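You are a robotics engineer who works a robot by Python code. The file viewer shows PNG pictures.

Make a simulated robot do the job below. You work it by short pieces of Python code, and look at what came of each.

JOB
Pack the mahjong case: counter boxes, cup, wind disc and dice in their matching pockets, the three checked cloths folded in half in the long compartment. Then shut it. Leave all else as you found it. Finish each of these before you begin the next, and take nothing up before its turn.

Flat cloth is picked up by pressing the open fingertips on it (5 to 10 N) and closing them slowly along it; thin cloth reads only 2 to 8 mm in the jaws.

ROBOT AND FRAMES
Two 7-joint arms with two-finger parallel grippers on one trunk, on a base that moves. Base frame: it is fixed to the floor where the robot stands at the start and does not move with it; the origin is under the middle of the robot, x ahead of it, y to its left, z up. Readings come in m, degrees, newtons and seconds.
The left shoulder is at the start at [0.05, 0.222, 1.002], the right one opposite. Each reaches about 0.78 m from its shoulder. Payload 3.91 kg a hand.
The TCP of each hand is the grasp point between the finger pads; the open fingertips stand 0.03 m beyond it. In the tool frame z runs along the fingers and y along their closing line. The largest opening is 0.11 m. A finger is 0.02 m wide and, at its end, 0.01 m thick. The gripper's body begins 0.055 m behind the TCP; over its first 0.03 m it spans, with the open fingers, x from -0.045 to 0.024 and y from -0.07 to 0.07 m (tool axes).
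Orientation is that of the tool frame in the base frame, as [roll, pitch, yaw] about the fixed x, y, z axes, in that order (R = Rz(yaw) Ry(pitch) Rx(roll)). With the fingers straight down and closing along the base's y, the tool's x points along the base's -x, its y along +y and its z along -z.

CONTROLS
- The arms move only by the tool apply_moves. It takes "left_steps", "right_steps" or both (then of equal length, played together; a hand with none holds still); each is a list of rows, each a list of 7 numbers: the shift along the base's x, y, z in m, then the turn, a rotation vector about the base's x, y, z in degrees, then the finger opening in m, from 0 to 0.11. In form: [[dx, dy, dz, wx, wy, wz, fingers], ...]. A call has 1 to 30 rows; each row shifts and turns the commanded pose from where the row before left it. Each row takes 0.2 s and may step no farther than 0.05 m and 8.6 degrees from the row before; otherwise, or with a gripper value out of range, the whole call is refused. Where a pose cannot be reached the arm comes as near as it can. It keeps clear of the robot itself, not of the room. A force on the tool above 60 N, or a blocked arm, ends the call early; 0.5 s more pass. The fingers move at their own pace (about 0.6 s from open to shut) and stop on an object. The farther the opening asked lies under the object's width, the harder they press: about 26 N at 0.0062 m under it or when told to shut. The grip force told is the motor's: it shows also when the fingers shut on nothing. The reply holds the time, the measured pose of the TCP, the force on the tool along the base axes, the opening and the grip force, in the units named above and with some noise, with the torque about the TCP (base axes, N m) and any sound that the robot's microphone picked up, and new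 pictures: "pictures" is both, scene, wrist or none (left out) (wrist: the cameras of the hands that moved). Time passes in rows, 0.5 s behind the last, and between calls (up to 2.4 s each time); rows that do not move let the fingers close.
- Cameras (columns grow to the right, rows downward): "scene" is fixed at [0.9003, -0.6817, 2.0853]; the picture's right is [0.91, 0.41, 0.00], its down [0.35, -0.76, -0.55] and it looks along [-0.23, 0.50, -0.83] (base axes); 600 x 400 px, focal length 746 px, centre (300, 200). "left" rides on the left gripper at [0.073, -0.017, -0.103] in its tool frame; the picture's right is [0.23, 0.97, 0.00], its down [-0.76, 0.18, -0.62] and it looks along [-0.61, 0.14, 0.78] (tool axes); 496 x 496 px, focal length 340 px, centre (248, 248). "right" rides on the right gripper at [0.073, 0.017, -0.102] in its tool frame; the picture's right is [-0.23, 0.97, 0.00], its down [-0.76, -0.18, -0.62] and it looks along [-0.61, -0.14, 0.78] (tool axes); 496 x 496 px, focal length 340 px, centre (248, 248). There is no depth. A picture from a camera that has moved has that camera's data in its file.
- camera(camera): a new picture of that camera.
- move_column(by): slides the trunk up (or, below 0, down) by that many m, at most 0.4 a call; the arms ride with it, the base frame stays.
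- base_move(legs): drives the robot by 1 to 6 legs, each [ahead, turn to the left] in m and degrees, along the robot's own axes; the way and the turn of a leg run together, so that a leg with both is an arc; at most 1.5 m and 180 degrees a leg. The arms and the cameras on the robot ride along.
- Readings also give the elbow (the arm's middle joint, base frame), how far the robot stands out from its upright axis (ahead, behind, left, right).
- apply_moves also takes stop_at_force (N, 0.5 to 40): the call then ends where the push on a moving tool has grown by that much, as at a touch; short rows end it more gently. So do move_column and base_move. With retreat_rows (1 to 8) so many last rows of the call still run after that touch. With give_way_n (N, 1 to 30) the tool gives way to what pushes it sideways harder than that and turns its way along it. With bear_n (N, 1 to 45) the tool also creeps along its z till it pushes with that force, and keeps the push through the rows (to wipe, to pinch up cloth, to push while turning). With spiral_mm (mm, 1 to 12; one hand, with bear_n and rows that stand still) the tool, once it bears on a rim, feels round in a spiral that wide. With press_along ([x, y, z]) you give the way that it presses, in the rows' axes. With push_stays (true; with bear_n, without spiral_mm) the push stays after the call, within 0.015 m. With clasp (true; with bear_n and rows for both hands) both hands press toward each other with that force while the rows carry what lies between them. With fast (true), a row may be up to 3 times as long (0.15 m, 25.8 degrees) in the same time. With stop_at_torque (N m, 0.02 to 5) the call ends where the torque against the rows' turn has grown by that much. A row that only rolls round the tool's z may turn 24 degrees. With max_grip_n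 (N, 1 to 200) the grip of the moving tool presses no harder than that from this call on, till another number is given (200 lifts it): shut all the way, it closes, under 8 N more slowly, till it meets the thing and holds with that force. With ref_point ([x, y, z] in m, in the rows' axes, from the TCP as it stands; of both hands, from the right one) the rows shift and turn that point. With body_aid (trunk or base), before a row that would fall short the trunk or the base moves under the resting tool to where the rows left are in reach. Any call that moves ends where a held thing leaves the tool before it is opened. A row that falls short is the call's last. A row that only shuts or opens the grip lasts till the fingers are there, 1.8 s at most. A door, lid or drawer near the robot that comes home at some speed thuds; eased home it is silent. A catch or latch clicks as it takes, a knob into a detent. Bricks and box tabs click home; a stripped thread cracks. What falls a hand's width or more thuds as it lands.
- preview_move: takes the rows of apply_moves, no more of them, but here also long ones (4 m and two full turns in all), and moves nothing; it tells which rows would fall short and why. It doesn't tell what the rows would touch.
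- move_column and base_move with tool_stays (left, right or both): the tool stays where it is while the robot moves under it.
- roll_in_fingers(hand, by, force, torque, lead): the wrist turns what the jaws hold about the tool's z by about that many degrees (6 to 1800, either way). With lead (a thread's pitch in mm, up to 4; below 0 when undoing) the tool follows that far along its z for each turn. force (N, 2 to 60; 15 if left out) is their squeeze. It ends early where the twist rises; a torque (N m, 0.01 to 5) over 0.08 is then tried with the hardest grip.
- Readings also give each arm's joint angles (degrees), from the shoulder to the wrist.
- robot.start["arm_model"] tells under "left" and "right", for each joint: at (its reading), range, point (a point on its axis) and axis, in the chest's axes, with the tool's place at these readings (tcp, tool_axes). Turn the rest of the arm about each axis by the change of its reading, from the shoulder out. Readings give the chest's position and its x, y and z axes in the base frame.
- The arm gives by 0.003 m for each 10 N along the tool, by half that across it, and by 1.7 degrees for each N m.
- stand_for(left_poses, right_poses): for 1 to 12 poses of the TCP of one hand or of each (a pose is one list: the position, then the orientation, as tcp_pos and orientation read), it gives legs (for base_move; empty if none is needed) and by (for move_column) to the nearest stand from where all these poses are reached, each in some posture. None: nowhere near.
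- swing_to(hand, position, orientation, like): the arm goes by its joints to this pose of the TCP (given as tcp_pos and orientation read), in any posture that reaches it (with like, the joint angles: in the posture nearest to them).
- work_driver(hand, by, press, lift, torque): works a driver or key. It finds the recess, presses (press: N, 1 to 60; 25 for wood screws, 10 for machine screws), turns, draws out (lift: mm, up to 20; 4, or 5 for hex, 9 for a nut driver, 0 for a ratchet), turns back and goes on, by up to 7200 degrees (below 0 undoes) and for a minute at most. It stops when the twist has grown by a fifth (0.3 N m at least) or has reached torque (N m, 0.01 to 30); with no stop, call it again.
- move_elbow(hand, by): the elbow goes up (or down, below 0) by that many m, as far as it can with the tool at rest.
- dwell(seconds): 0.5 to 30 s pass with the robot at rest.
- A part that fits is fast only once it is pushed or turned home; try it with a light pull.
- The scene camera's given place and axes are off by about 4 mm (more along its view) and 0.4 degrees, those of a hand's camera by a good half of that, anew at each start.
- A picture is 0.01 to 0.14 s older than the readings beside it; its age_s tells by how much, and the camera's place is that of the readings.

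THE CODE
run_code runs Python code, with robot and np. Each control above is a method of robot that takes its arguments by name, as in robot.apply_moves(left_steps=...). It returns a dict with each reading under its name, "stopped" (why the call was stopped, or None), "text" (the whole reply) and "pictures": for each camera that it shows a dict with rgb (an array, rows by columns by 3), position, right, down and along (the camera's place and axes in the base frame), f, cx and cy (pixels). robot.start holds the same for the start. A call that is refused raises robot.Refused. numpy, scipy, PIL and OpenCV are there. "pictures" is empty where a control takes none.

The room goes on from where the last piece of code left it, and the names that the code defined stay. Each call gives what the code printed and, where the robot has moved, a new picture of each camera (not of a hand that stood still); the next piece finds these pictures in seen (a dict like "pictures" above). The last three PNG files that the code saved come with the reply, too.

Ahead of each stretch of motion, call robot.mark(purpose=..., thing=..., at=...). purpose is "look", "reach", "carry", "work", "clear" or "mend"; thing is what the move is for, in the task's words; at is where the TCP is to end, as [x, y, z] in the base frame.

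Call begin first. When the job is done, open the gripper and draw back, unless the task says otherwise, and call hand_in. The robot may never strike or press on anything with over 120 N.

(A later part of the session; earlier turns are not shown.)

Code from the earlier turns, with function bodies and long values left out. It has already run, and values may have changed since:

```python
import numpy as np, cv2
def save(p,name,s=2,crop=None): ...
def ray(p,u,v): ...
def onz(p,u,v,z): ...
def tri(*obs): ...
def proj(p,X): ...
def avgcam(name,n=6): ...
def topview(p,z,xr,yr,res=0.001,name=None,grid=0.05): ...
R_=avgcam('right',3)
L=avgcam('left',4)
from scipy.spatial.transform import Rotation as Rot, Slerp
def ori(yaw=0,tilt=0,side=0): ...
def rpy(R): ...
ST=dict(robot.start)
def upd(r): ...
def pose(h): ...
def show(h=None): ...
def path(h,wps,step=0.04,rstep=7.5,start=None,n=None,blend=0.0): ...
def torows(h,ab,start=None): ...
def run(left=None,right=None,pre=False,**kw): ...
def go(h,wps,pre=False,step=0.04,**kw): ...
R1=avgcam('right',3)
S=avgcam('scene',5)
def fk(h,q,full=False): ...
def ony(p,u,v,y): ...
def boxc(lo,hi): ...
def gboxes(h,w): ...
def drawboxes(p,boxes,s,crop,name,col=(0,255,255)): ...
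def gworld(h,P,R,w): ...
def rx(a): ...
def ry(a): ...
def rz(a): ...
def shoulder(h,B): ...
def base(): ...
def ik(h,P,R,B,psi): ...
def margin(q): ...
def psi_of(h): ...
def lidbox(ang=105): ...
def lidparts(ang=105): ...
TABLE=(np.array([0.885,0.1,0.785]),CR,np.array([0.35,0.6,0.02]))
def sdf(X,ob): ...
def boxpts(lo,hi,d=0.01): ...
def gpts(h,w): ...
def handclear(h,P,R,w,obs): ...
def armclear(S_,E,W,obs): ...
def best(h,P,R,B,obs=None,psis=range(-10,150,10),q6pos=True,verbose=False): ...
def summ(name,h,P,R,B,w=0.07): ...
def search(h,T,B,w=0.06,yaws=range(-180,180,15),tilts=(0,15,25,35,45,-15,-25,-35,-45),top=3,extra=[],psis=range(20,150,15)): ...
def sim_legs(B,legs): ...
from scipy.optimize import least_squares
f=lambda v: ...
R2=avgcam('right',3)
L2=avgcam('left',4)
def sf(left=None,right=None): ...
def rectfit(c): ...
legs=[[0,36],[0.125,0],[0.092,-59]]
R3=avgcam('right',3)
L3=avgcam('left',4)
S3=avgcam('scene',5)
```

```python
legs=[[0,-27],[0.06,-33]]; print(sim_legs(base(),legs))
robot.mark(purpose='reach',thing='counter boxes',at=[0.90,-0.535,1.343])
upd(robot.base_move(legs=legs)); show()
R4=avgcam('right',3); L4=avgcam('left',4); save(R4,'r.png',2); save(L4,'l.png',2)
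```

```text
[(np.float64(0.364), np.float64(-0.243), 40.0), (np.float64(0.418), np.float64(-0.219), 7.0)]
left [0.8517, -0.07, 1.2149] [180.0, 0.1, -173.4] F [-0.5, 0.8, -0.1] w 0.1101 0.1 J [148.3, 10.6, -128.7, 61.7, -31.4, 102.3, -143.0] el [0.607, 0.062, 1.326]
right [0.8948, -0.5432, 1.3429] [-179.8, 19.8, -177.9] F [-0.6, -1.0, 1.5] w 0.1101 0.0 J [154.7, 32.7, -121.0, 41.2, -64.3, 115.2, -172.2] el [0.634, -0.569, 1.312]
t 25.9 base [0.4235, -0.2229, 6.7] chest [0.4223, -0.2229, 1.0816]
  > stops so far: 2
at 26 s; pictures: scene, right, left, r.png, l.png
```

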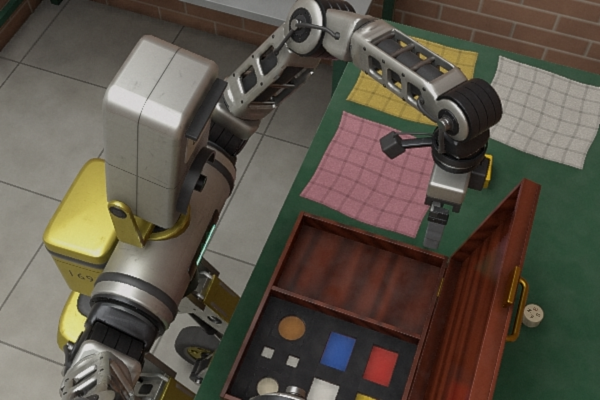

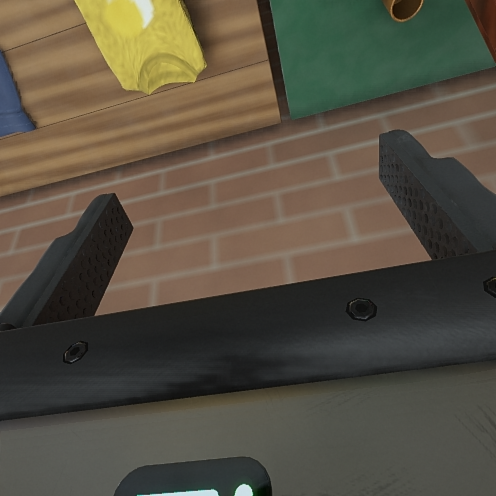

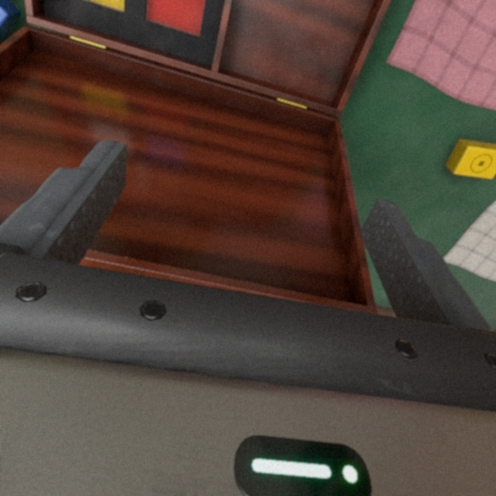

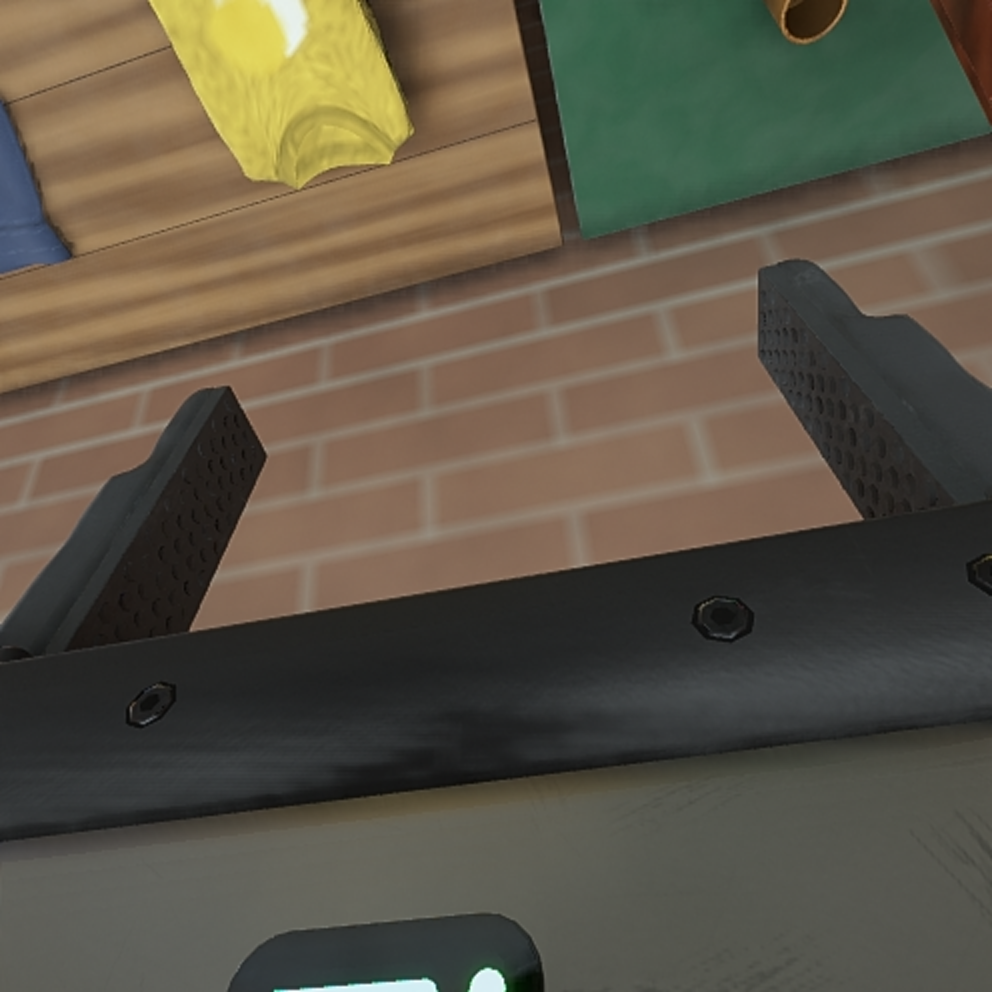

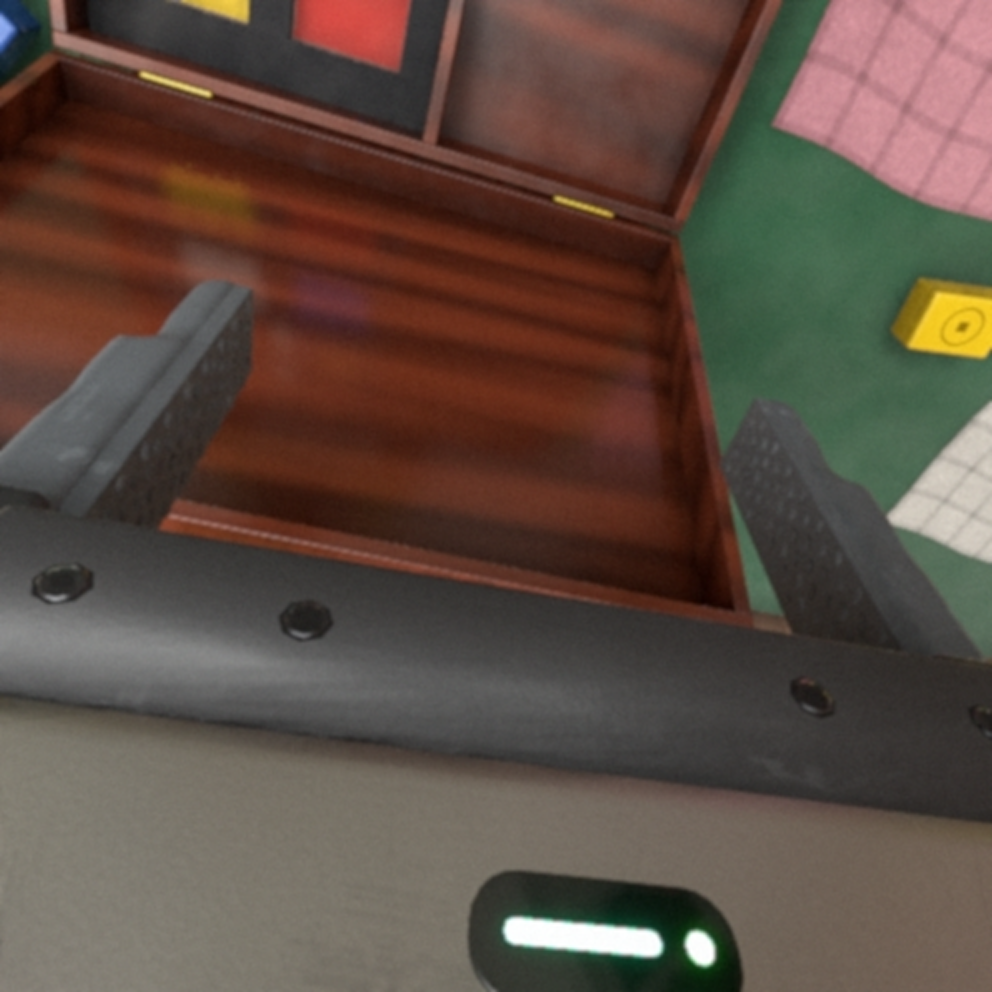

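```python
TZ=0.805
def sols(h,P,R,B=None,psis=range(10,140,10),sign=-1,obs=None):
    B=B or base(); obs=obs or lidparts()+[TABLE]; o=[]
    for psi in psis:
        for q,S_,E,W in ik(h,np.array(P),R,B,psi):
            if margin(q)>0 and q[5]*sign>=0: o.append((psi,round(margin(q)),round(float(armclear(S_,E,W,obs)),3),np.round(q),np.round(E,3)))
    return o
def pr(o):
    for x in o: print('  ',*x)
def worldfk(h,q,B=None):
    B=B or base(); P,R,pts,_=fk(h,q,True); Rb=rz(B[2]); o=np.array([B[0],B[1],B[3]])
    return o+Rb@P,Rb@R,o+pts@Rb.T
def jpath(h,q0,q1,w=0.11,n=11):
    for s in np.linspace(0,1,n):
        q=np.array(q0)+(np.array(q1)-q0)*s; P,R,pts=worldfk(h,q); obs=lidparts()+[TABLE]
        print('  %.1f'%s,P,R[:,2],'hand %.3f arm %.3f'%(handclear(h,P,R,w,obs),armclear(pts[1],pts[3],pts[5],obs)))
Rb_=ori(54.5,28); Gb=np.array([0.907,-0.3905,TZ+0.032]); Pb=Gb-0.015*Rb_[:,2]
pre=Pb-0.10*Rb_[:,2]+[0,0,0.01]
print('pre',pre); o=sols('right',pre,Rb_); pr(o)
print('grasp'); pr(sols('right',Pb,Rb_))
print('place'); pr(sols('right',[0.74,-0.18,0.86],ori(4,28)))
print('white'); pr(sols('right',[1.0,-0.383,0.85],ori(56,28)))
print('cup'); pr(sols('right',[1.072,-0.31,0.85],ori(80,30)))
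q1=[x for x in o if x[0]==70][0][3]
jpath('right',np.array(ST['right_joint angles']),q1)
```

```text
pre [ 0.8756 -0.4345  0.9485]
   40 9 0.185 [-21. 138.   3. 118. 148. -28. -39.] [ 0.618 -0.622  1.284]
   50 17 0.185 [-22. 130.   9. 118. 131. -33. -25.] [ 0.615 -0.652  1.254]
   60 25 0.185 [-25. 122.  17. 118. 120. -40. -17.] [ 0.614 -0.676  1.22 ]
   70 33 0.185 [-32. 114.  29. 118. 111. -48. -12.] [ 0.614 -0.694  1.182]
   80 15 0.185 [ 133.   73. -132.  118.  104.  -57.   -8.] [ 0.616 -0.706  1.141]
   80 19 0.185 [-47. 107.  48. 118. 104. -57.  -8.] [ 0.616 -0.706  1.141]
   90 49 0.185 [104.  76. -98. 118.  98. -65.  -6.] [ 0.619 -0.71   1.1  ]
   100 41 0.185 [ 70.  75. -60. 118.  93. -74.  -5.] [ 0.624 -0.707  1.058]
   110 33 0.185 [ 50.  69. -36. 118.  88. -82.  -5.] [ 0.631 -0.698  1.018]
   120 24 0.167 [ 40.  61. -21. 118.  83. -91.  -6.] [ 0.638 -0.681  0.98 ]
   130 15 0.137 [  35.   53.  -12.  118.   78. -100.   -7.] [ 0.647 -0.658  0.946]
grasp
   40 8 0.123 [-47. 139.  16. 112. 124. -16. -18.] [ 0.701 -0.605  1.223]
   50 15 0.123 [-51. 132.  25. 112. 108. -23.  -7.] [ 0.693 -0.633  1.195]
   60 3 0.123 [ 122.   55. -144.  112.   99.  -31.   -2.] [ 0.686 -0.656  1.163]
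   60 8 0.123 [-58. 125.  36. 112.  99. -31.  -2.] [ 0.686 -0.656  1.163]
   70 18 0.123 [ 111.   61. -129.  112.   92.  -40.   -1.] [ 0.678 -0.672  1.127]
   80 38 0.123 [  95.   65. -109.  112.   87.  -48.   -1.] [ 0.67  -0.682  1.088]
   90 58 0.123 [ 75.  66. -85. 112.  82. -57.  -2.] [ 0.662 -0.685  1.048]
   100 50 0.123 [ 56.  64. -62. 112.  78. -65.  -4.] [ 0.656 -0.681  1.009]
   110 42 0.123 [ 43.  59. -44. 112.  73. -73.  -6.] [ 0.65 -0.67  0.97]
   120 34 0.123 [ 34.  53. -31. 112.  68. -81.  -9.] [ 0.645 -0.652  0.934]
   130 26 0.09 [ 28.  45. -21. 112.  63. -89. -12.] [ 0.641 -0.629  0.902]
place
   20 5 0.181 [ 140.  -18. -131.  127.   80.  -41.  143.] [ 0.676 -0.312  1.286]
   30 11 0.181 [ 133.  -12. -128.  127.   77.  -50.  140.] [ 0.708 -0.336  1.268]
   40 16 0.181 [ 126.   -7. -124.  127.   75.  -58.  138.] [ 0.737 -0.358  1.243]
   50 21 0.178 [ 118.   -2. -120.  127.   72.  -67.  135.] [ 0.761 -0.379  1.213]
   60 25 0.157 [ 110.    2. -115.  127.   69.  -76.  132.] [ 0.779 -0.398  1.177]
   70 29 0.142 [ 102.    6. -110.  127.   65.  -84.  128.] [ 0.791 -0.413  1.138]
   80 23 0.134 [  94.    8. -104.  127.   61.  -92.  124.] [ 0.797 -0.426  1.096]
   90 15 0.129 [  85.   10.  -98.  127.   56. -100.  119.] [ 0.796 -0.435  1.053]
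   100 8 0.128 [  76.   11.  -92.  127.   51. -107.  114.] [ 0.789 -0.439  1.01 ]
   110 1 0.108 [  67.   10.  -86.  127.   44. -114.  107.] [ 0.775 -0.44   0.968]
white
   40 1 0.086 [-61. 146.  27.  86. 150. -27. -43.] [ 0.745 -0.567  1.189]
   50 4 0.086 [ 115.   39. -143.   86.  133.  -32.  -32.] [ 0.741 -0.59   1.166]
   50 1 0.086 [-65. 141.  37.  86. 133. -32. -32.] [ 0.741 -0.59   1.166]
   60 16 0.086 [ 109.   44. -131.   86.  120.  -37.  -25.] [ 0.737 -0.608  1.14 ]
   70 29 0.086 [ 101.   48. -118.   86.  109.  -44.  -20.] [ 0.732 -0.621  1.111]
   80 43 0.086 [  91.   50. -104.   86.  100.  -50.  -18.] [ 0.727 -0.63   1.081]
   90 58 0.086 [ 80.  51. -88.  86.  92. -57. -17.] [ 0.723 -0.632  1.049]
   100 51 0.086 [ 70.  50. -72.  86.  85. -64. -17.] [ 0.718 -0.629  1.017]
   110 44 0.086 [ 61.  47. -58.  86.  78. -71. -18.] [ 0.714 -0.621  0.986]
   120 37 0.086 [ 53.  43. -45.  86.  72. -78. -20.] [ 0.711 -0.607  0.957]
   130 31 0.086 [ 48.  38. -34.  86.  65. -84. -23.] [ 0.708 -0.588  0.931]
cup
   50 7 0.052 [  97.   19. -132.   42.  157.  -58.  -73.] [ 0.793 -0.485  1.102]
   60 19 0.054 [  94.   21. -122.   42.  145.  -59.  -69.] [ 0.792 -0.494  1.09 ]
   70 30 0.055 [  90.   22. -111.   42.  134.  -62.  -66.] [ 0.791 -0.5    1.077]
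   80 40 0.056 [  87.   23. -100.   42.  124.  -64.  -64.] [ 0.789 -0.504  1.062]
   90 47 0.056 [ 83.  24. -90.  42. 114. -68. -62.] [ 0.787 -0.506  1.047]
   100 44 0.056 [ 79.  23. -79.  42. 104. -71. -61.] [ 0.786 -0.505  1.033]
   110 40 0.056 [ 76.  22. -68.  42.  95. -75. -60.] [ 0.784 -0.501  1.018]
   120 37 0.055 [ 72.  21. -57.  42.  85. -78. -60.] [ 0.782 -0.495  1.005]
   130 33 0.053 [ 69.  19. -47.  42.  76. -82. -61.] [ 0.78  -0.486  0.993]
  0.0 [ 0.8968 -0.5423  1.3427] [ 0.3378  0.0095 -0.9412] hand 0.242 arm 0.231
  0.1 [ 0.9663 -0.456   1.2575] [ 0.2365  0.5198 -0.8209] hand 0.140 arm 0.231
  0.2 [ 0.9882 -0.4085  1.2242] [ 0.1309  0.8905 -0.4357] hand 0.080 arm 0.231
  0.3 [ 1.0035 -0.4254  1.2251] [0.1902 0.9806 0.0482] hand 0.068 arm 0.230
  0.4 [ 1.0202 -0.4942  1.2257] [0.4032 0.8235 0.3992] hand 0.126 arm 0.216
  0.5 [ 1.0285 -0.578   1.2116] [0.6532 0.5589 0.5109] hand 0.215 arm 0.209
  0.6 [ 1.0266 -0.6389  1.1864] [0.8522 0.3276 0.4079] hand 0.284 arm 0.216
  0.7 [ 1.0208 -0.652   1.152 ] [0.9653 0.2111 0.1536] hand 0.292 arm 0.229
  0.8 [ 1.0089 -0.611   1.1007] [ 0.9539  0.2229 -0.2012] hand 0.246 arm 0.231
  0.9 [ 0.9701 -0.5289  1.0281] [ 0.7438  0.3149 -0.5896] hand 0.146 arm 0.231
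  1.0 [ 0.8795 -0.436   0.952 ] [ 0.2853  0.3828 -0.8787] hand 0.087 arm 0.186
at 26 s; pictures: none, as the robot has not moved
```

```python
pre=np.array([0.885,-0.455,1.00])
o=[x for x in sols('right',pre,Rb_,psis=[70,80,85,90]) if x[3][0]>0]; pr(o)
q1=[x for x in o if x[0]==85][0][3]
jpath('right',np.array(ST['right_joint angles']),q1)
print('left')
for nm,P,R in [('pre',[0.83,0.29,0.96],ori(12,15)),('pick',[0.855,0.30,0.85],ori(12,15)),('mid',[0.78,0.0,0.95],ori(8,15)),('place',[0.83,-0.265,0.86],ori(4,15))]:
    print(nm); pr(sols('left',P,R,sign=1,psis=range(30,130,20))); pr(sols('left',P,R,sign=-1,psis=range(30,130,20)))
# fingers in the hand pictures
for h,p,nm in (('right',R4,'a.png'),('left',L4,'b.png')):
    P,R=pose(h); drawboxes(p,[boxc((-0.01,s*0.055,-0.01),(0.01,s*0.065,0.03))@R.T+P for s in(1,-1)],3,(0,100,496,330),nm)
```

```text
80 8 0.205 [ 147.   71. -139.  113.  114.  -62.  -15.] [ 0.604 -0.704  1.166]
   85 20 0.205 [ 137.   73. -127.  113.  111.  -66.  -13.] [ 0.608 -0.708  1.146]
   90 36 0.205 [ 123.   75. -111.  113.  107.  -70.  -12.] [ 0.613 -0.71   1.127]
  0.0 [ 0.8968 -0.5423  1.3427] [ 0.3378  0.0095 -0.9412] hand 0.242 arm 0.231
  0.1 [ 0.9373 -0.4807  1.3321] [ 0.4434  0.3486 -0.8257] hand 0.211 arm 0.231
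  0.2 [ 0.9554 -0.4224  1.3414] [ 0.4528  0.666  -0.5928] hand 0.177 arm 0.231
  0.3 [ 0.964  -0.3867  1.3662] [ 0.4357  0.8589 -0.2691] hand 0.165 arm 0.231
  0.4 [ 0.9781 -0.3826  1.3909] [0.4714 0.8799 0.0601] hand 0.197 arm 0.231
  0.5 [ 1.0044 -0.4056  1.3943] [0.5969 0.7521 0.2793] hand 0.221 arm 0.231
  0.6 [ 1.0364 -0.4408  1.3594] [0.7784 0.5542 0.295 ] hand 0.208 arm 0.231
  0.7 [ 1.0563 -0.47    1.2828] [0.9204 0.3814 0.0856] hand 0.170 arm 0.227
  0.8 [ 1.043  -0.4807  1.1787] [ 0.9126  0.3005 -0.2774] hand 0.133 arm 0.212
  0.9 [ 0.9843 -0.4716  1.0747] [ 0.688   0.3187 -0.652 ] hand 0.098 arm 0.204
  1.0 [ 0.8841 -0.4531  1.0003] [ 0.2659  0.3813 -0.8854] hand 0.106 arm 0.203
left
pre
   50 3 0.221 [ -24.  127.    4.   91.  -57.   54. -169.] [0.511 0.25  1.238]
   70 9 0.221 [ -31.  113.   25.   91.  -75.   67. -163.] [0.495 0.281 1.18 ]
   90 11 0.221 [ 116.   77. -109.   91.  -89.   81. -161.] [0.495 0.296 1.113]
   90 2 0.221 [ -64.  103.   71.   91.  -89.   81. -161.] [0.495 0.296 1.113]
   110 10 0.188 [  62.   73.  -43.   91. -103.   96. -162.] [0.51  0.293 1.047]
   30 6 0.221 [-25. 141.  -9.  91. 145. -43.  -3.] [0.539 0.206 1.281]
   50 20 0.221 [-24. 127.   4.  91. 123. -54.  11.] [0.511 0.25  1.238]
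   70 34 0.221 [-31. 113.  25.  91. 105. -67.  17.] [0.495 0.281 1.18 ]
   90 34 0.221 [ 116.   77. -109.   91.   91.  -81.   19.] [0.495 0.296 1.113]
   90 2 0.221 [-64. 103.  71.  91.  91. -81.  19.] [0.495 0.296 1.113]
   110 19 0.188 [ 62.  73. -43.  91.  77. -96.  18.] [0.51  0.293 1.047]
pick
   50 5 0.187 [ -50.  122.   19.   84.  -66.   45. -167.] [0.555 0.266 1.173]
   70 10 0.187 [ 114.   69. -132.   84.  -84.   58. -162.] [0.531 0.288 1.118]
   90 9 0.187 [  75.   73.  -79.   84.  -98.   71. -163.] [0.519 0.292 1.057]
   110 6 0.135 [  44.   65.  -35.   84. -112.   84. -166.] [0.521 0.279 0.995]
   30 12 0.187 [-46. 135.   1.  84. 138. -34.   1.] [0.588 0.231 1.213]
   50 16 0.187 [-50. 122.  19.  84. 114. -45.  13.] [0.555 0.266 1.173]
   70 15 0.187 [ 114.   69. -132.   84.   96.  -58.   18.] [0.531 0.288 1.118]
   90 44 0.187 [ 75.  73. -79.  84.  82. -71.  17.] [0.519 0.292 1.057]
   110 31 0.135 [ 44.  65. -35.  84.  68. -84.  14.] [0.521 0.279 0.995]
mid
   50 6 0.169 [ 145.   38. -141.  129.  -78.   54. -106.] [0.577 0.195 1.271]
   50 5 0.169 [ -35.  142.   39.  129.  -78.   54. -106.] [0.577 0.195 1.271]
   70 28 0.169 [ 126.   50. -119.  129.  -87.   72. -104.] [0.592 0.238 1.195]
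   70 12 0.169 [ -54.  130.   61.  129.  -87.   72. -104.] [0.592 0.238 1.195]
   90 24 0.169 [  98.   54.  -87.  129.  -95.   91. -104.] [0.608 0.253 1.109]
   110 6 0.163 [  71.   48.  -57.  129. -104.  109. -107.] [0.623 0.237 1.023]
   50 6 0.169 [ 145.   38. -141.  129.  102.  -54.   74.] [0.577 0.195 1.271]
   50 5 0.169 [-35. 142.  39. 129. 102. -54.  74.] [0.577 0.195 1.271]
   70 28 0.169 [ 126.   50. -119.  129.   93.  -72.   76.] [0.592 0.238 1.195]
   70 12 0.169 [-54. 130.  61. 129.  93. -72.  76.] [0.592 0.238 1.195]
   90 24 0.169 [ 98.  54. -87. 129.  85. -91.  76.] [0.608 0.253 1.109]
   110 6 0.163 [  71.   48.  -57.  129.   76. -109.   73.] [0.623 0.237 1.023]
place
   30 6 0.117 [ 125.  -17. -132.   93.  -65.   44.  -91.] [ 0.694 -0.069  1.233]
   50 14 0.117 [ 114.   -9. -120.   93.  -82.   58.  -86.] [ 0.724 -0.026  1.189]
   70 20 0.117 [ 100.   -3. -107.   93.  -96.   73.  -85.] [0.742 0.004 1.13 ]
   90 23 0.117 [  86.   -0.  -94.   93. -109.   87.  -88.] [0.745 0.017 1.062]
   110 15 0.117 [  72.   -1.  -80.   93. -123.  100.  -95.] [0.732 0.012 0.994]
   30 6 0.117 [ 125.  -17. -132.   93.  115.  -44.   89.] [ 0.694 -0.069  1.233]
   50 14 0.117 [ 114.   -9. -120.   93.   98.  -58.   94.] [ 0.724 -0.026  1.189]
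   70 20 0.117 [ 100.   -3. -107.   93.   84.  -73.   95.] [0.742 0.004 1.13 ]
   90 23 0.117 [ 86.  -0. -94.  93.  71. -87.  92.] [0.745 0.017 1.062]
   110 15 0.117 [  72.   -1.  -80.   93.   57. -100.   85.] [0.732 0.012 0.994]
at 26 s; pictures: a.png, b.png
```

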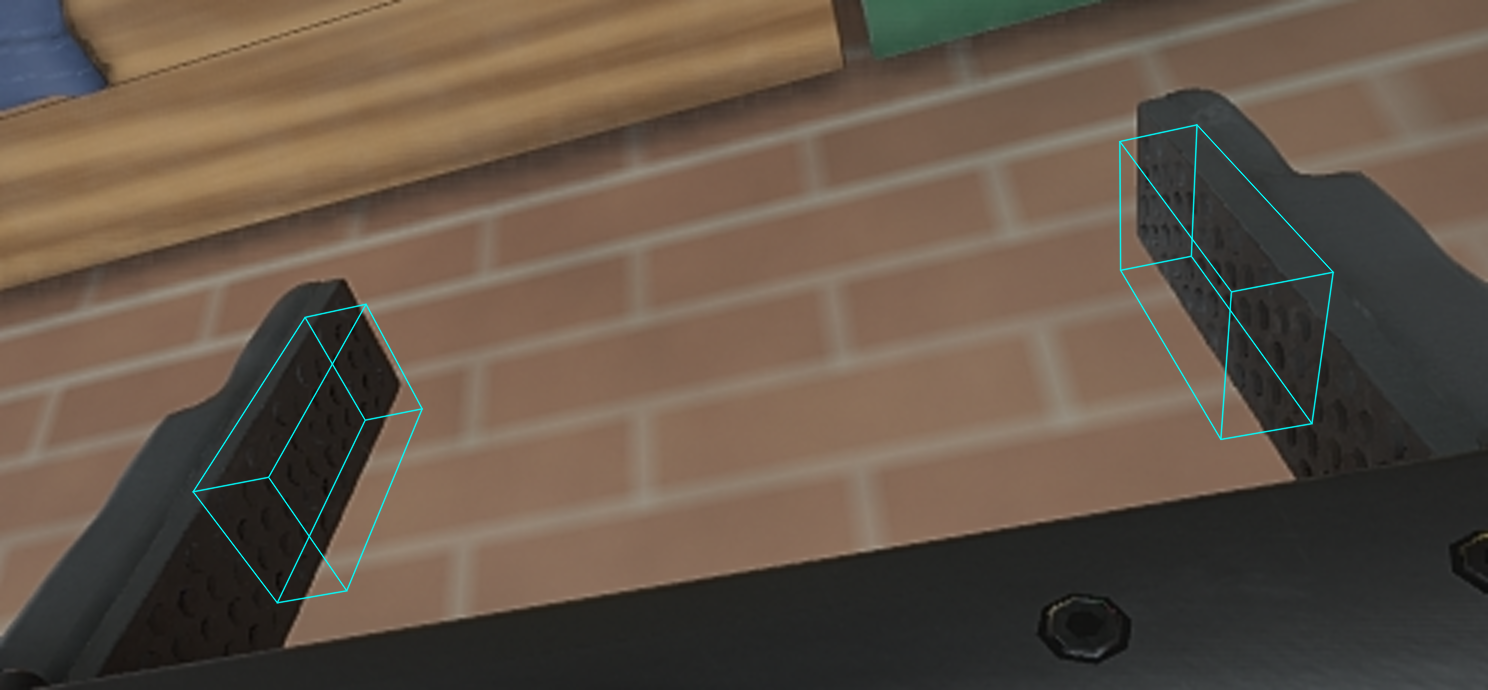

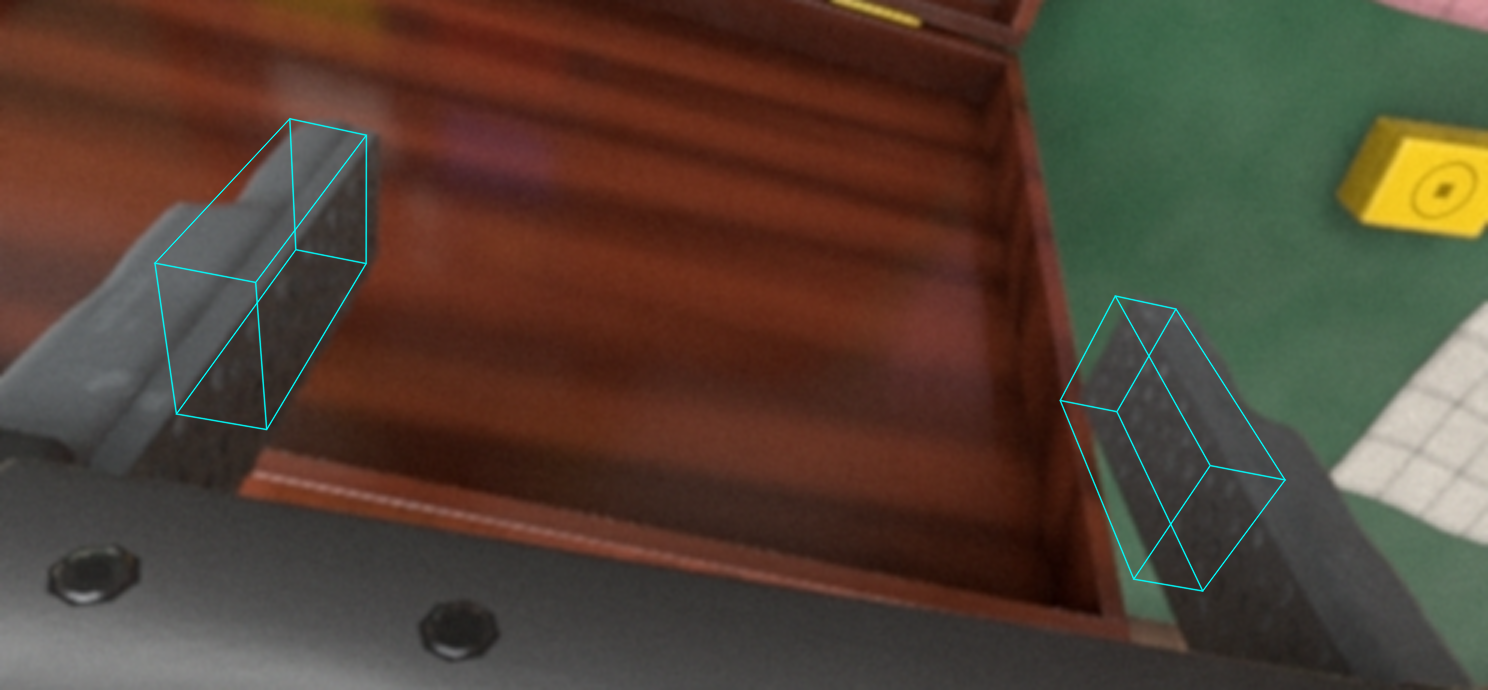

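```python
robot.mark(purpose='reach',thing='blue counter box',at=list(pre))
upd(robot.swing_to(hand='right',position=list(map(float,pre)),orientation=list(map(float,rpy(Rb_))),like=[130,74,-119,113,109,-68,-12])); show('right')
R5=avgcam('right',3); save(R5,'r.png',3,(0,0,496,340))
go('left',[([0.825,0.29,0.965],ori(12,15),0.085)],pre=True)
```

```text
right [0.8849, -0.4549, 0.9998] [179.9, 27.9, -125.5] F [0.5, -0.9, 1.5] w 0.1101 0.0 J [124.4, 74.9, -112.4, 112.6, 107.9, -69.5, -12.0] el [0.612, -0.709, 1.129]
t 31.5 base [0.4236, -0.2229, 6.7] chest [0.4223, -0.2227, 1.0815]
  > stops so far: 2
11 rows: every row is in reach
at 32 s; pictures: scene, right, r.png
```

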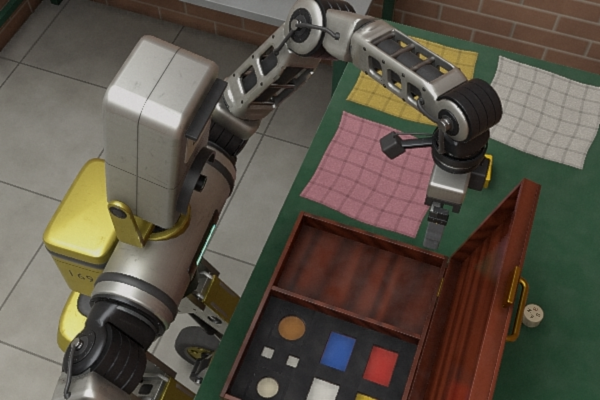

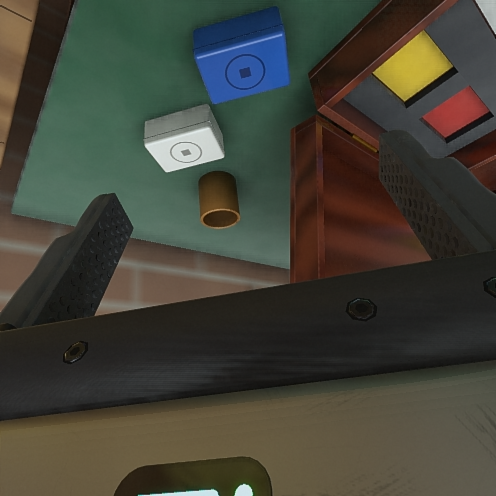

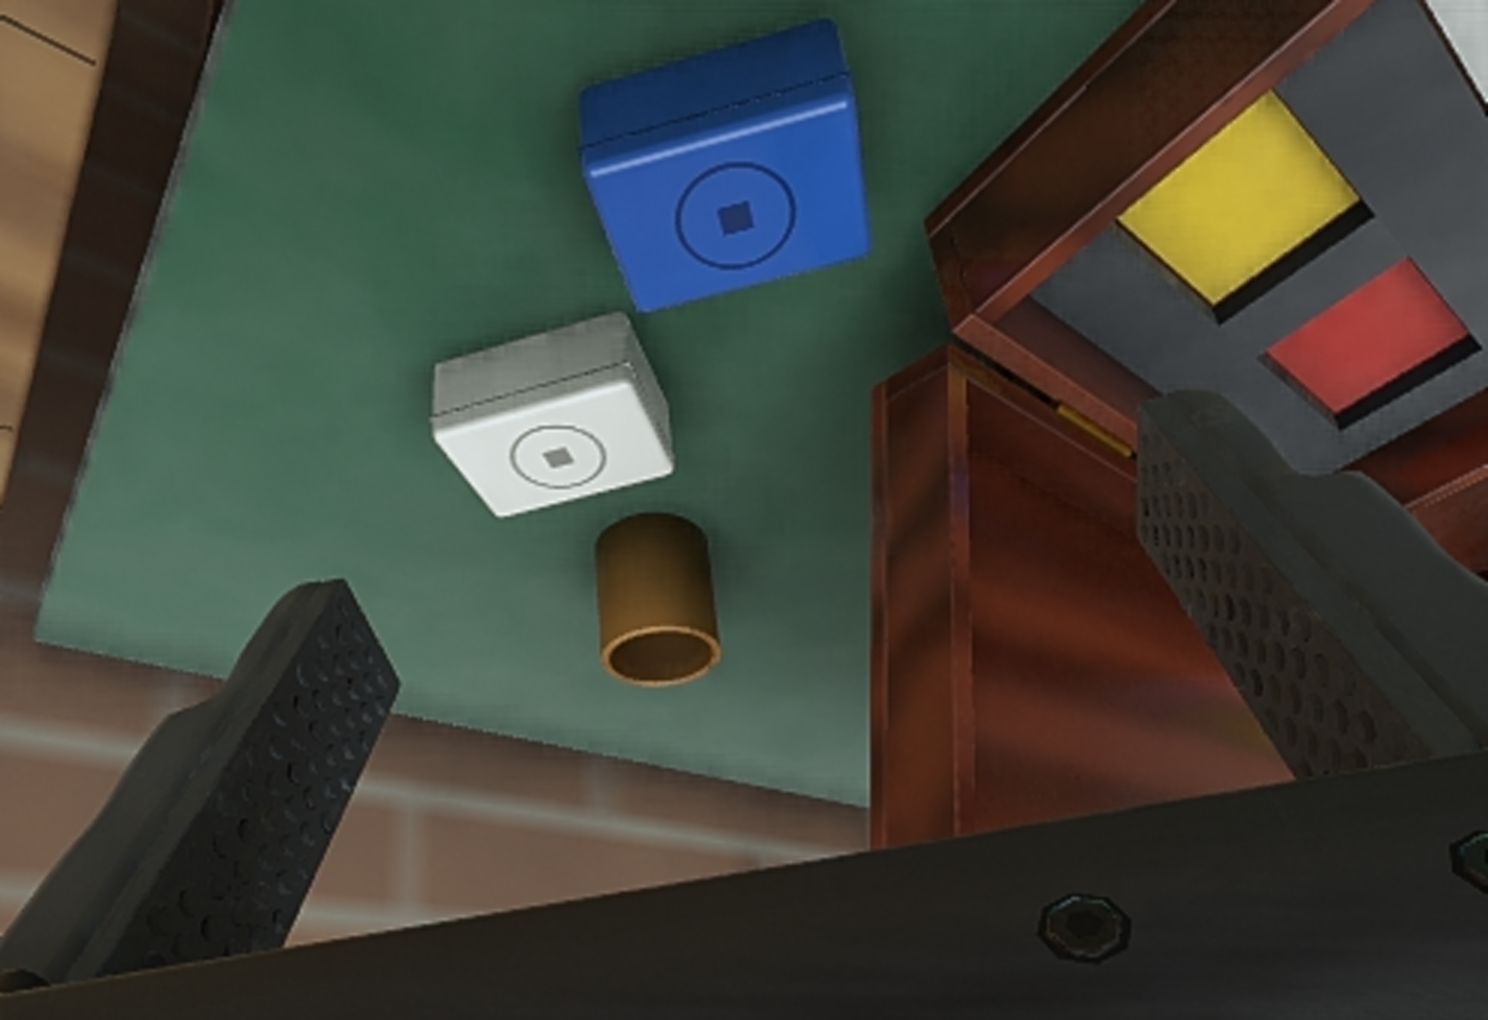

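```python
robot.mark(purpose='reach',thing='yellow counter box',at=[0.825,0.29,0.965])
go('left',[([0.825,0.29,0.965],ori(12,15),0.085)]); show('left')
L5=avgcam('left',6); save(L5,'l.png',3,(0,0,496,340))
S5=avgcam('scene',6); save(S5,'s.png',5,(220,270,460,400))
```

```text
left [0.8251, 0.29, 0.9647] [-179.9, 15.2, -168.1] F [-0.8, -0.3, -2.8] w 0.0849 0.1 J [129.0, 76.1, -124.4, 92.1, -86.0, 78.9, -160.9] el [0.489, 0.295, 1.128]
t 34.2 base [0.4236, -0.2229, 6.7] chest [0.4223, -0.2229, 1.0816]
  > left joints allow a turn about the tool's z of: [10.0, -330.0]
  > stops so far: 2
at 34 s; pictures: scene, left, l.png, s.png
```

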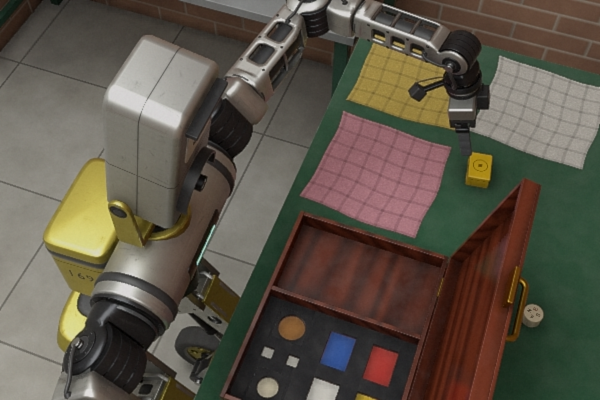

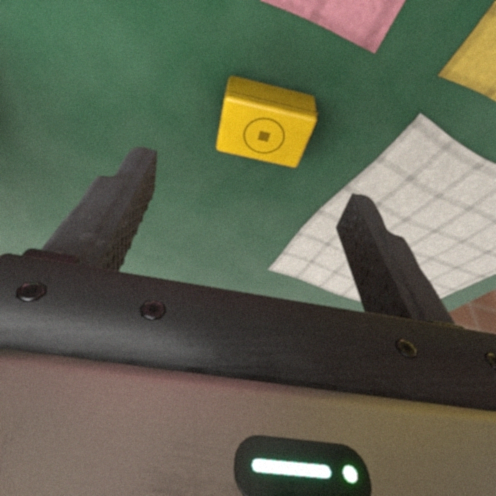

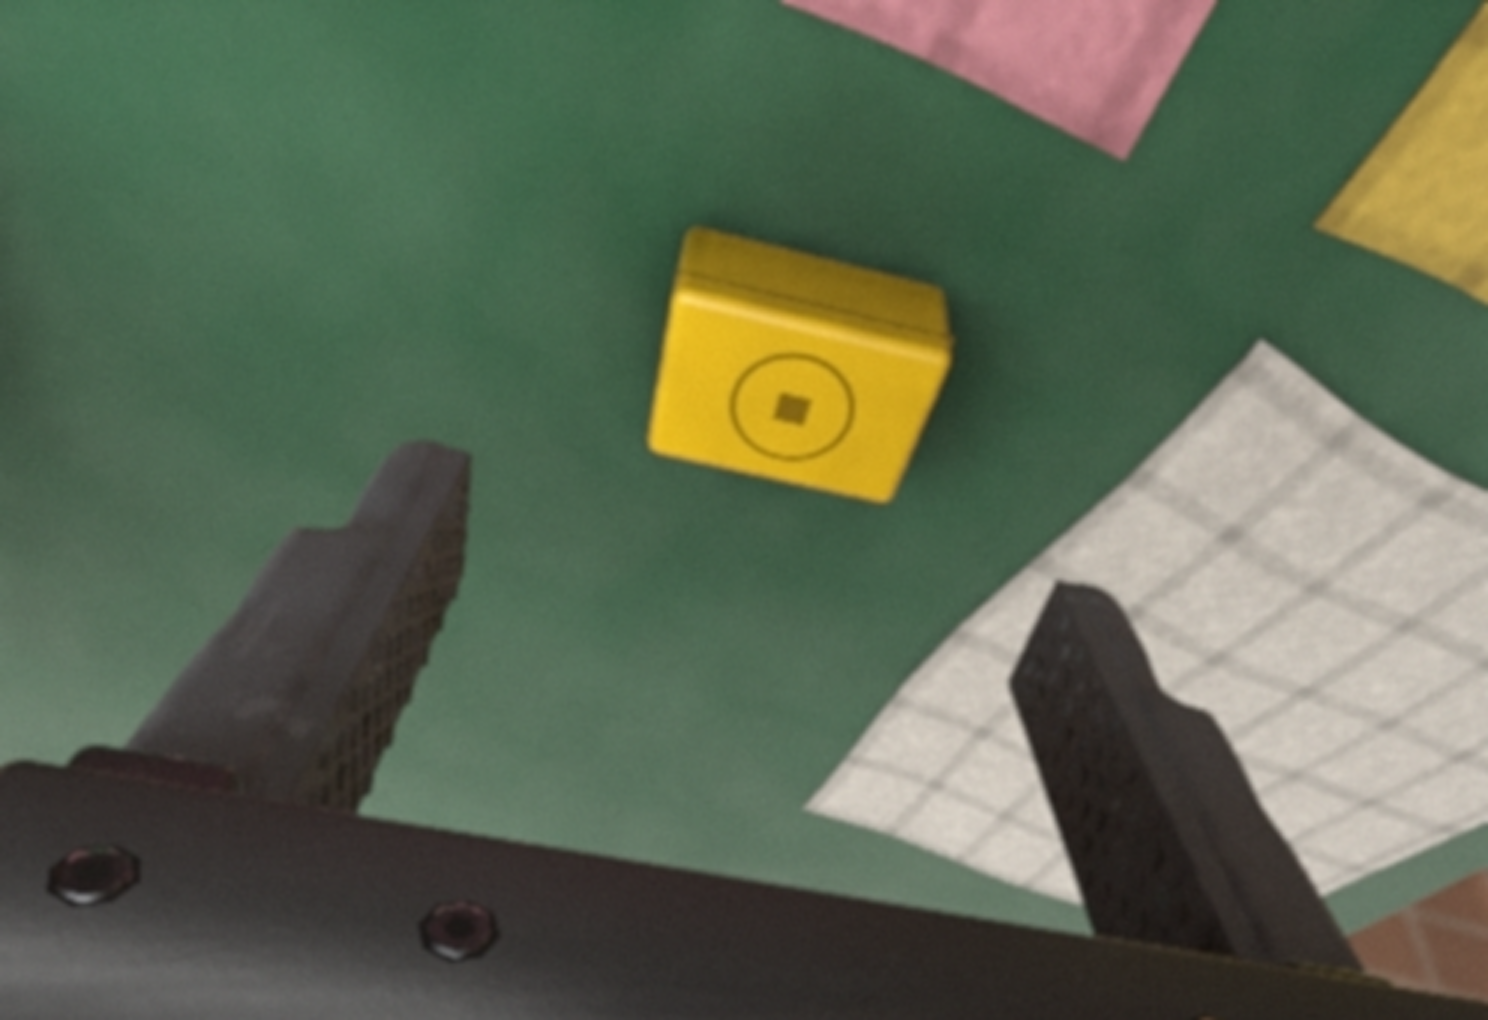

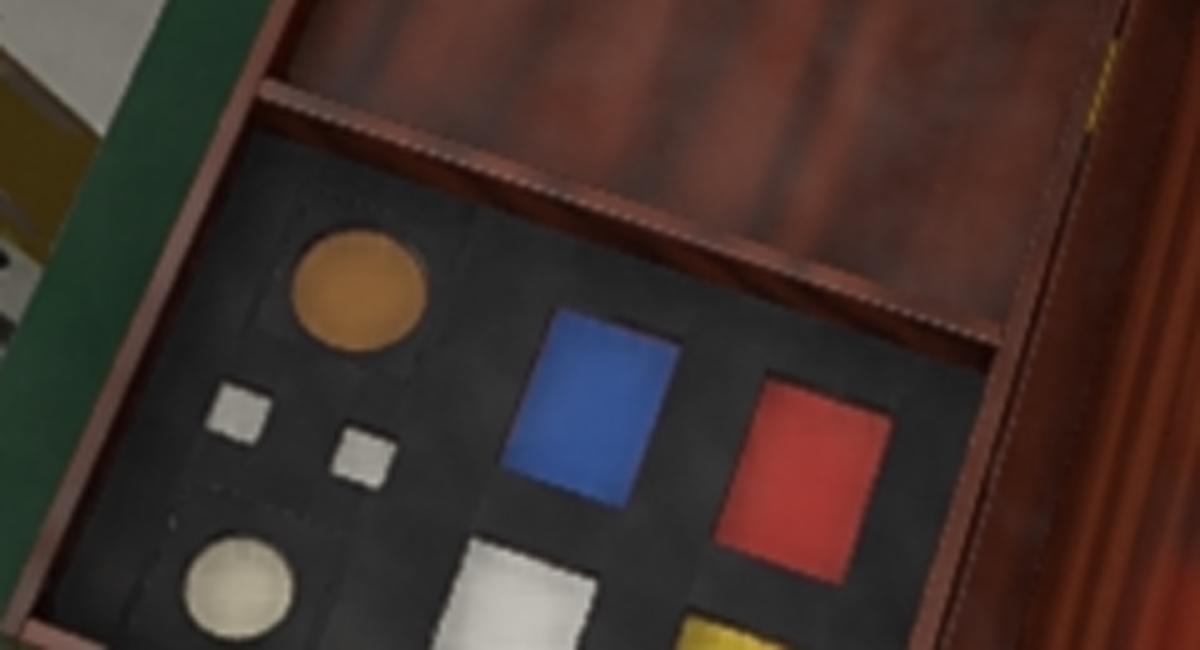

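```python
IM={'S':(S,'scene'),'L':(L,'left'),'L2':(L2,'left'),'L3':(L3,'left'),'L4':(L4,'left'),'L5':(L5,'left'),'R0':(R_,'right'),'R1':(R1,'right'),'R2':(R2,'right'),'R3':(R3,'right'),'R4':(R4,'right'),'R5':(R5,'right')}
FE={
'ybox':[('S',480.2,165.4),('L2',295,281),('R3',339,59.5),('L4',481,163.5),('L5',264,136.3)],
'wbox':[('R1',301.8,216),('R2',241,14.5),('R5',186,152.3)],
'bbox':[('R1',288.6,192),('R5',245,72.3)],
'pFL':[('S',451.4,147.6),('L',339,301.5),('L2',336.5,263.5),('R3',384,42),('L5',375.7,53.7)],
'pFR':[('S',415.2,238),('L',208,281.5),('L2',245.5,189.5),('L4',386,63)],
'pNR':[('S',300.3,195.3),('L',234.5,149.5),('L2',371,71.5)],
'pNL':[('S',343.7,111.3),('L',404.5,184),('L2',456,183),('L3',204.5,167.5)],
'yFR':[('S',455.3,129.7),('L',364.5,303.5),('L2',353,274.5),('R3',397.5,59.5),('L5',437.7,75.7)],
'yNR':[('S',346.7,99.3),('L',428.5,185.5),('L2',468.5,192),('L3',213.5,184)],
'yNL':[('S',376.3,28),('L3',250.5,285)],
'yFL':[('S',478,52.7),('R3',444,132)],
'wNR':[('S',469,130),('L2',346,283.5),('R3',386,74),('L4',444.5,259.5),('L5',420.3,112.7)],
'wFR':[('S',582.6,169.6),('R3',279,144),('L5',267.7,269.3)],
'tFR':[('R1',283.5,261),('R2',169,129.5),('R4',291.5,119.5),('R5',11,213.3)],
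'wood':[('R1',276.5,263),('R2',158,128),('R4',281,123)],
'hRr':[('R1',340.2,177.8),('R5',352.7,136),('L4',70,37.5)],
'hRl':[('R1',360.6,171.6),('R5',377.3,151),('L4',106,47)],
'hLr':[('S',438,296.2),('L2',148,186),('L4',277.5,99.5),('R1',479,134)],
'hLl':[('S',443,278.4),('L2',171.5,200.5),('L4',306.5,107)],
'cNL':[('S',301.7,211.3),('L',184,173.5),('L2',333.5,61.5)],
'cNR':[('S',221.3,396.7),('R0',182,262),('R1',276.4,53)],
'cNRb':[('R0',184.5,247.5),('R1',272.6,37)],
'lidTL':[('S',525.2,178.2),('R3',218,107.5)],
'lidTLo':[('S',541.2,185.2),('R3',198.5,122)],
'leg':[('R0',183.3,121),('L',52.5,16)],
}
FING=[('right',0.1101,1,-1,115,192.7),('right',0.1101,-1,-1,133.7,228),('right',0.1101,1,1,379.3,134.7),('right',0.1101,-1,1,379.3,178.7),
('left',0.1101,1,-1,126.3,145.3),('left',0.1101,-1,-1,125.7,187.7),('left',0.1101,1,1,376.7,200),('left',0.1101,-1,1,360.7,233),
('left',0.0849,1,-1,157,151.7),('left',0.0849,1,1,353,193.7),('left',0.0849,-1,1,336.3,227.7)]
SCR=[('right',-1,0,75.5,352),('right',1,0,361.5,309.3),('left',-1,1,31.2,291.3),('left',-1,0,152.7,309.7),('left',1,0,406,348)]
def camR(p): 
    M=np.stack([p['right'],p['down'],p['along']],1); u,s,vt=np.linalg.svd(M); return u@vt
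def corr(p,d):
    Rc=camR(p); R2_=Rc@Rot.from_rotvec(np.radians(d[3:6])).as_matrix(); q=dict(p)
    q['position']=np.array(p['position'])+Rc@(np.array(d[:3])/1000); q['right'],q['down'],q['along']=R2_.T; return q
def intool(p,P,R): 
    q=dict(p); q['position']=R.T@(p['position']-P)
    for k in('right','down','along'): q[k]=R.T@p[k]
    return q
CT={'right':intool(R5,*pose('right')),'left':intool(L5,*pose('left'))}
for h in CT: print(h,CT[h]['position'],CT[h]['along'],CT[h]['right'])
def BA(FE,verbose=True,zsame=[('pFL','pFR','pNR','pNL','yFR','yNR','yNL','yFL','wNR','wFR'),('ybox','wbox','bbox'),('hRr','hRl','hLr','hLl'),('cNL','cNR'),('tFR','cNRb')]):
    names=list(FE); X0=np.array([tri(*[(IM[i][0],u,v) for i,u,v in FE[n]])[0] for n in names]); ims=list(IM)
    def unpack(x): return {'left':x[0:6],'right':x[6:12],'scene':x[12:18]},x[18:24],x[24:24+3*len(names)].reshape(-1,3),x[24+3*len(names):].reshape(-1,6)
    def res(x,det=False):
        D,g,X,E=unpack(x); C={i:corr(p,D[c]+E[k]) for k,(i,(p,c)) in enumerate(IM.items())}; r=[];lab=[]
        for n,Xn in zip(names,X):
            for i,u,v in FE[n]: r+=list((proj(C[i],Xn)-[u,v])/0.5); lab.append((n,i))
        T={h:corr(CT[h],D[h]) for h in CT}
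        for h,w,sx,sy,u,v in FING: r+=list((proj(T[h],[sx*g[0],sy*w/2,g[1]])-[u,v])/0.7); lab.append((h,'fing'))
        for h,sy,k,u,v in SCR: r+=list((proj(T[h],[g[2],sy*g[4+k],g[3]])-[u,v])/1.0); lab.append((h,'scr'))
        if det: return np.array(r).reshape(-1,2),lab
        r+=list(x[0:3]/3)+list(x[3:6]/0.25)+list(x[6:9]/3)+list(x[9:12]/0.25)+list(x[12:15]/5)+list(x[15:18]/0.4)+[(g[0]-0.01)/0.0005,(g[1]-0.03)/0.001]
        r+=list((E[:,:3]/0.5).ravel())+list((E[:,3:]/0.06).ravel())
        for grp in zsame:
            z=np.array([X[names.index(n),2] for n in grp]); r+=list((z-z.mean())/0.0005)
        return np.array(r)
    x0=np.r_[np.zeros(18),0.01,0.03,0.024,-0.066,0.02,0.04,X0.ravel(),np.zeros(6*len(ims))]
    s=least_squares(res,x0,loss='soft_l1',f_scale=2,x_scale='jac'); D,g,X,E=unpack(s.x)
    if verbose:
        cov=np.linalg.inv(s.jac.T@s.jac); sd=np.sqrt(np.diag(cov))
        for k,c in enumerate(D): print(c,np.round(D[c],2),'sd',np.round(sd[6*k:6*k+6],2))
        print('geom',g); r,lab=res(s.x,True); print('rms',np.sqrt((r**2).mean()),[(l,np.round(e,1)) for l,e in zip(lab,r) if np.linalg.norm(e)>2.5])
        for n,Xn in zip(names,X): print(n,Xn)
    return D,dict(zip(names,X))
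CAL,PT=BA(FE)
```

```text
right [ 0.0729  0.018  -0.1022] [-0.6064 -0.1418  0.7824] [-0.2278  0.9737 -0.0001]
left [ 0.0734 -0.017  -0.1043] [-0.6079  0.1412  0.7814] [ 0.226   0.9741 -0.0001]
left [-2.14  0.89  0.15  0.14 -0.1  -0.11] sd [0.23 0.72 0.84 0.08 0.07 0.06]
right [ 0.28  3.49  5.75 -0.02  0.02 -0.  ] sd [0.22 0.69 0.85 0.07 0.07 0.07]
scene [ 0.99  1.36 -0.58 -0.15  0.36 -0.04] sd [3.23 2.78 2.17 0.12 0.13 0.12]
geom [ 0.0095  0.0283  0.0227 -0.0638  0.0251  0.0457]
rms 21.838562097315997 [(('wNR', 'L4'), array([ 206.9, -222.8]))]
ybox [0.8716 0.3125 0.8314]
wbox [ 1.0269 -0.3792  0.8315]
bbox [ 0.9265 -0.3929  0.8314]
pFL [0.8001 0.3599 0.7992]
pFR [0.8044 0.11   0.7993]
pNR [0.5524 0.1073 0.7994]
pNL [0.5475 0.3563 0.7992]
yFR [0.7928 0.4083 0.7994]
yNR [0.5406 0.3896 0.7994]
yNL [0.5179 0.6354 0.7992]
yFL [0.7689 0.6575 0.7993]
wNR [0.8198 0.4202 0.7989]
wFR [1.0725 0.4178 0.7993]
tFR [ 1.2878 -0.4763  0.7999]
wood [ 1.2925 -0.4996  0.7964]
hRr [ 0.9064 -0.2791  0.8465]
hRl [ 0.9027 -0.2381  0.8463]
hLr [ 0.8873 -0.0192  0.8463]
hLl [0.8834 0.0211 0.8462]
cNL [0.5818 0.0487 0.841 ]
cNR [ 0.6125 -0.3496  0.8412]
cNRb [ 0.6107 -0.35    0.7999]
lidTL [0.9497 0.0757 1.1363]
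lidTLo [0.9761 0.0759 1.133 ]
leg [ 0.5939 -0.4684  0.0126]
at 34 s; pictures: none, as the robot has not moved
```

```python
FE['wNR']=[o for o in FE['wNR'] if o[0]!='L4']
CAL,PT=BA(FE)
def cc(p,h): return corr(p,CAL[h])
def shot(h,n=3): return cc(avgcam(h,n),h)
TZ=0.7995
topview(cc(R1,'right'),0.815,(0.59,0.93),(-0.36,-0.08),0.0003,'a.png',0.02)
topview(cc(S5,'scene'),0.815,(0.59,0.93),(-0.36,-0.08),0.0003,'b.png',0.02)
topview(cc(R5,'right'),0.815,(0.74,0.93),(-0.36,-0.08),0.0003,'c.png',0.02)
```

```text
left [-1.97  0.88 -0.    0.1  -0.16 -0.07] sd [0.23 0.74 0.86 0.08 0.07 0.06]
right [ 0.23  3.52  5.65 -0.04  0.02  0.  ] sd [0.22 0.7  0.86 0.07 0.07 0.07]
scene [ 1.84  2.13 -0.73 -0.12  0.33 -0.04] sd [3.24 2.78 2.17 0.12 0.13 0.12]
geom [ 0.0095  0.0282  0.0229 -0.064   0.025   0.0456]
rms 0.578940730238546 []
ybox [0.8722 0.3127 0.831 ]
wbox [ 1.0272 -0.3791  0.8312]
bbox [ 0.9268 -0.3928  0.8312]
pFL [0.8    0.3595 0.8001]
pFR [0.8049 0.1097 0.8001]
pNR [0.5525 0.1071 0.8003]
pNL [0.5478 0.3558 0.8002]
yFR [0.7928 0.4078 0.8004]
yNR [0.541  0.3891 0.8003]
yNL [0.5183 0.6347 0.8002]
yFL [0.7689 0.6568 0.8002]
wNR [0.8191 0.4194 0.8002]
wFR [1.0722 0.4173 0.8002]
tFR [ 1.288  -0.4763  0.7999]
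wood [ 1.2926 -0.4996  0.7967]
hRr [ 0.9064 -0.2793  0.8468]
hRl [ 0.9027 -0.2383  0.8465]
hLr [ 0.8876 -0.0194  0.8465]
hLl [0.8838 0.0209 0.8464]
cNL [0.582  0.0487 0.8412]
cNR [ 0.6126 -0.3496  0.8414]
cNRb [ 0.6109 -0.35    0.7999]
lidTL [0.95   0.0761 1.1357]
lidTLo [0.9764 0.0763 1.1325]
leg [ 0.594  -0.4681  0.014 ]
at 34 s; pictures: a.png, b.png, c.png
```

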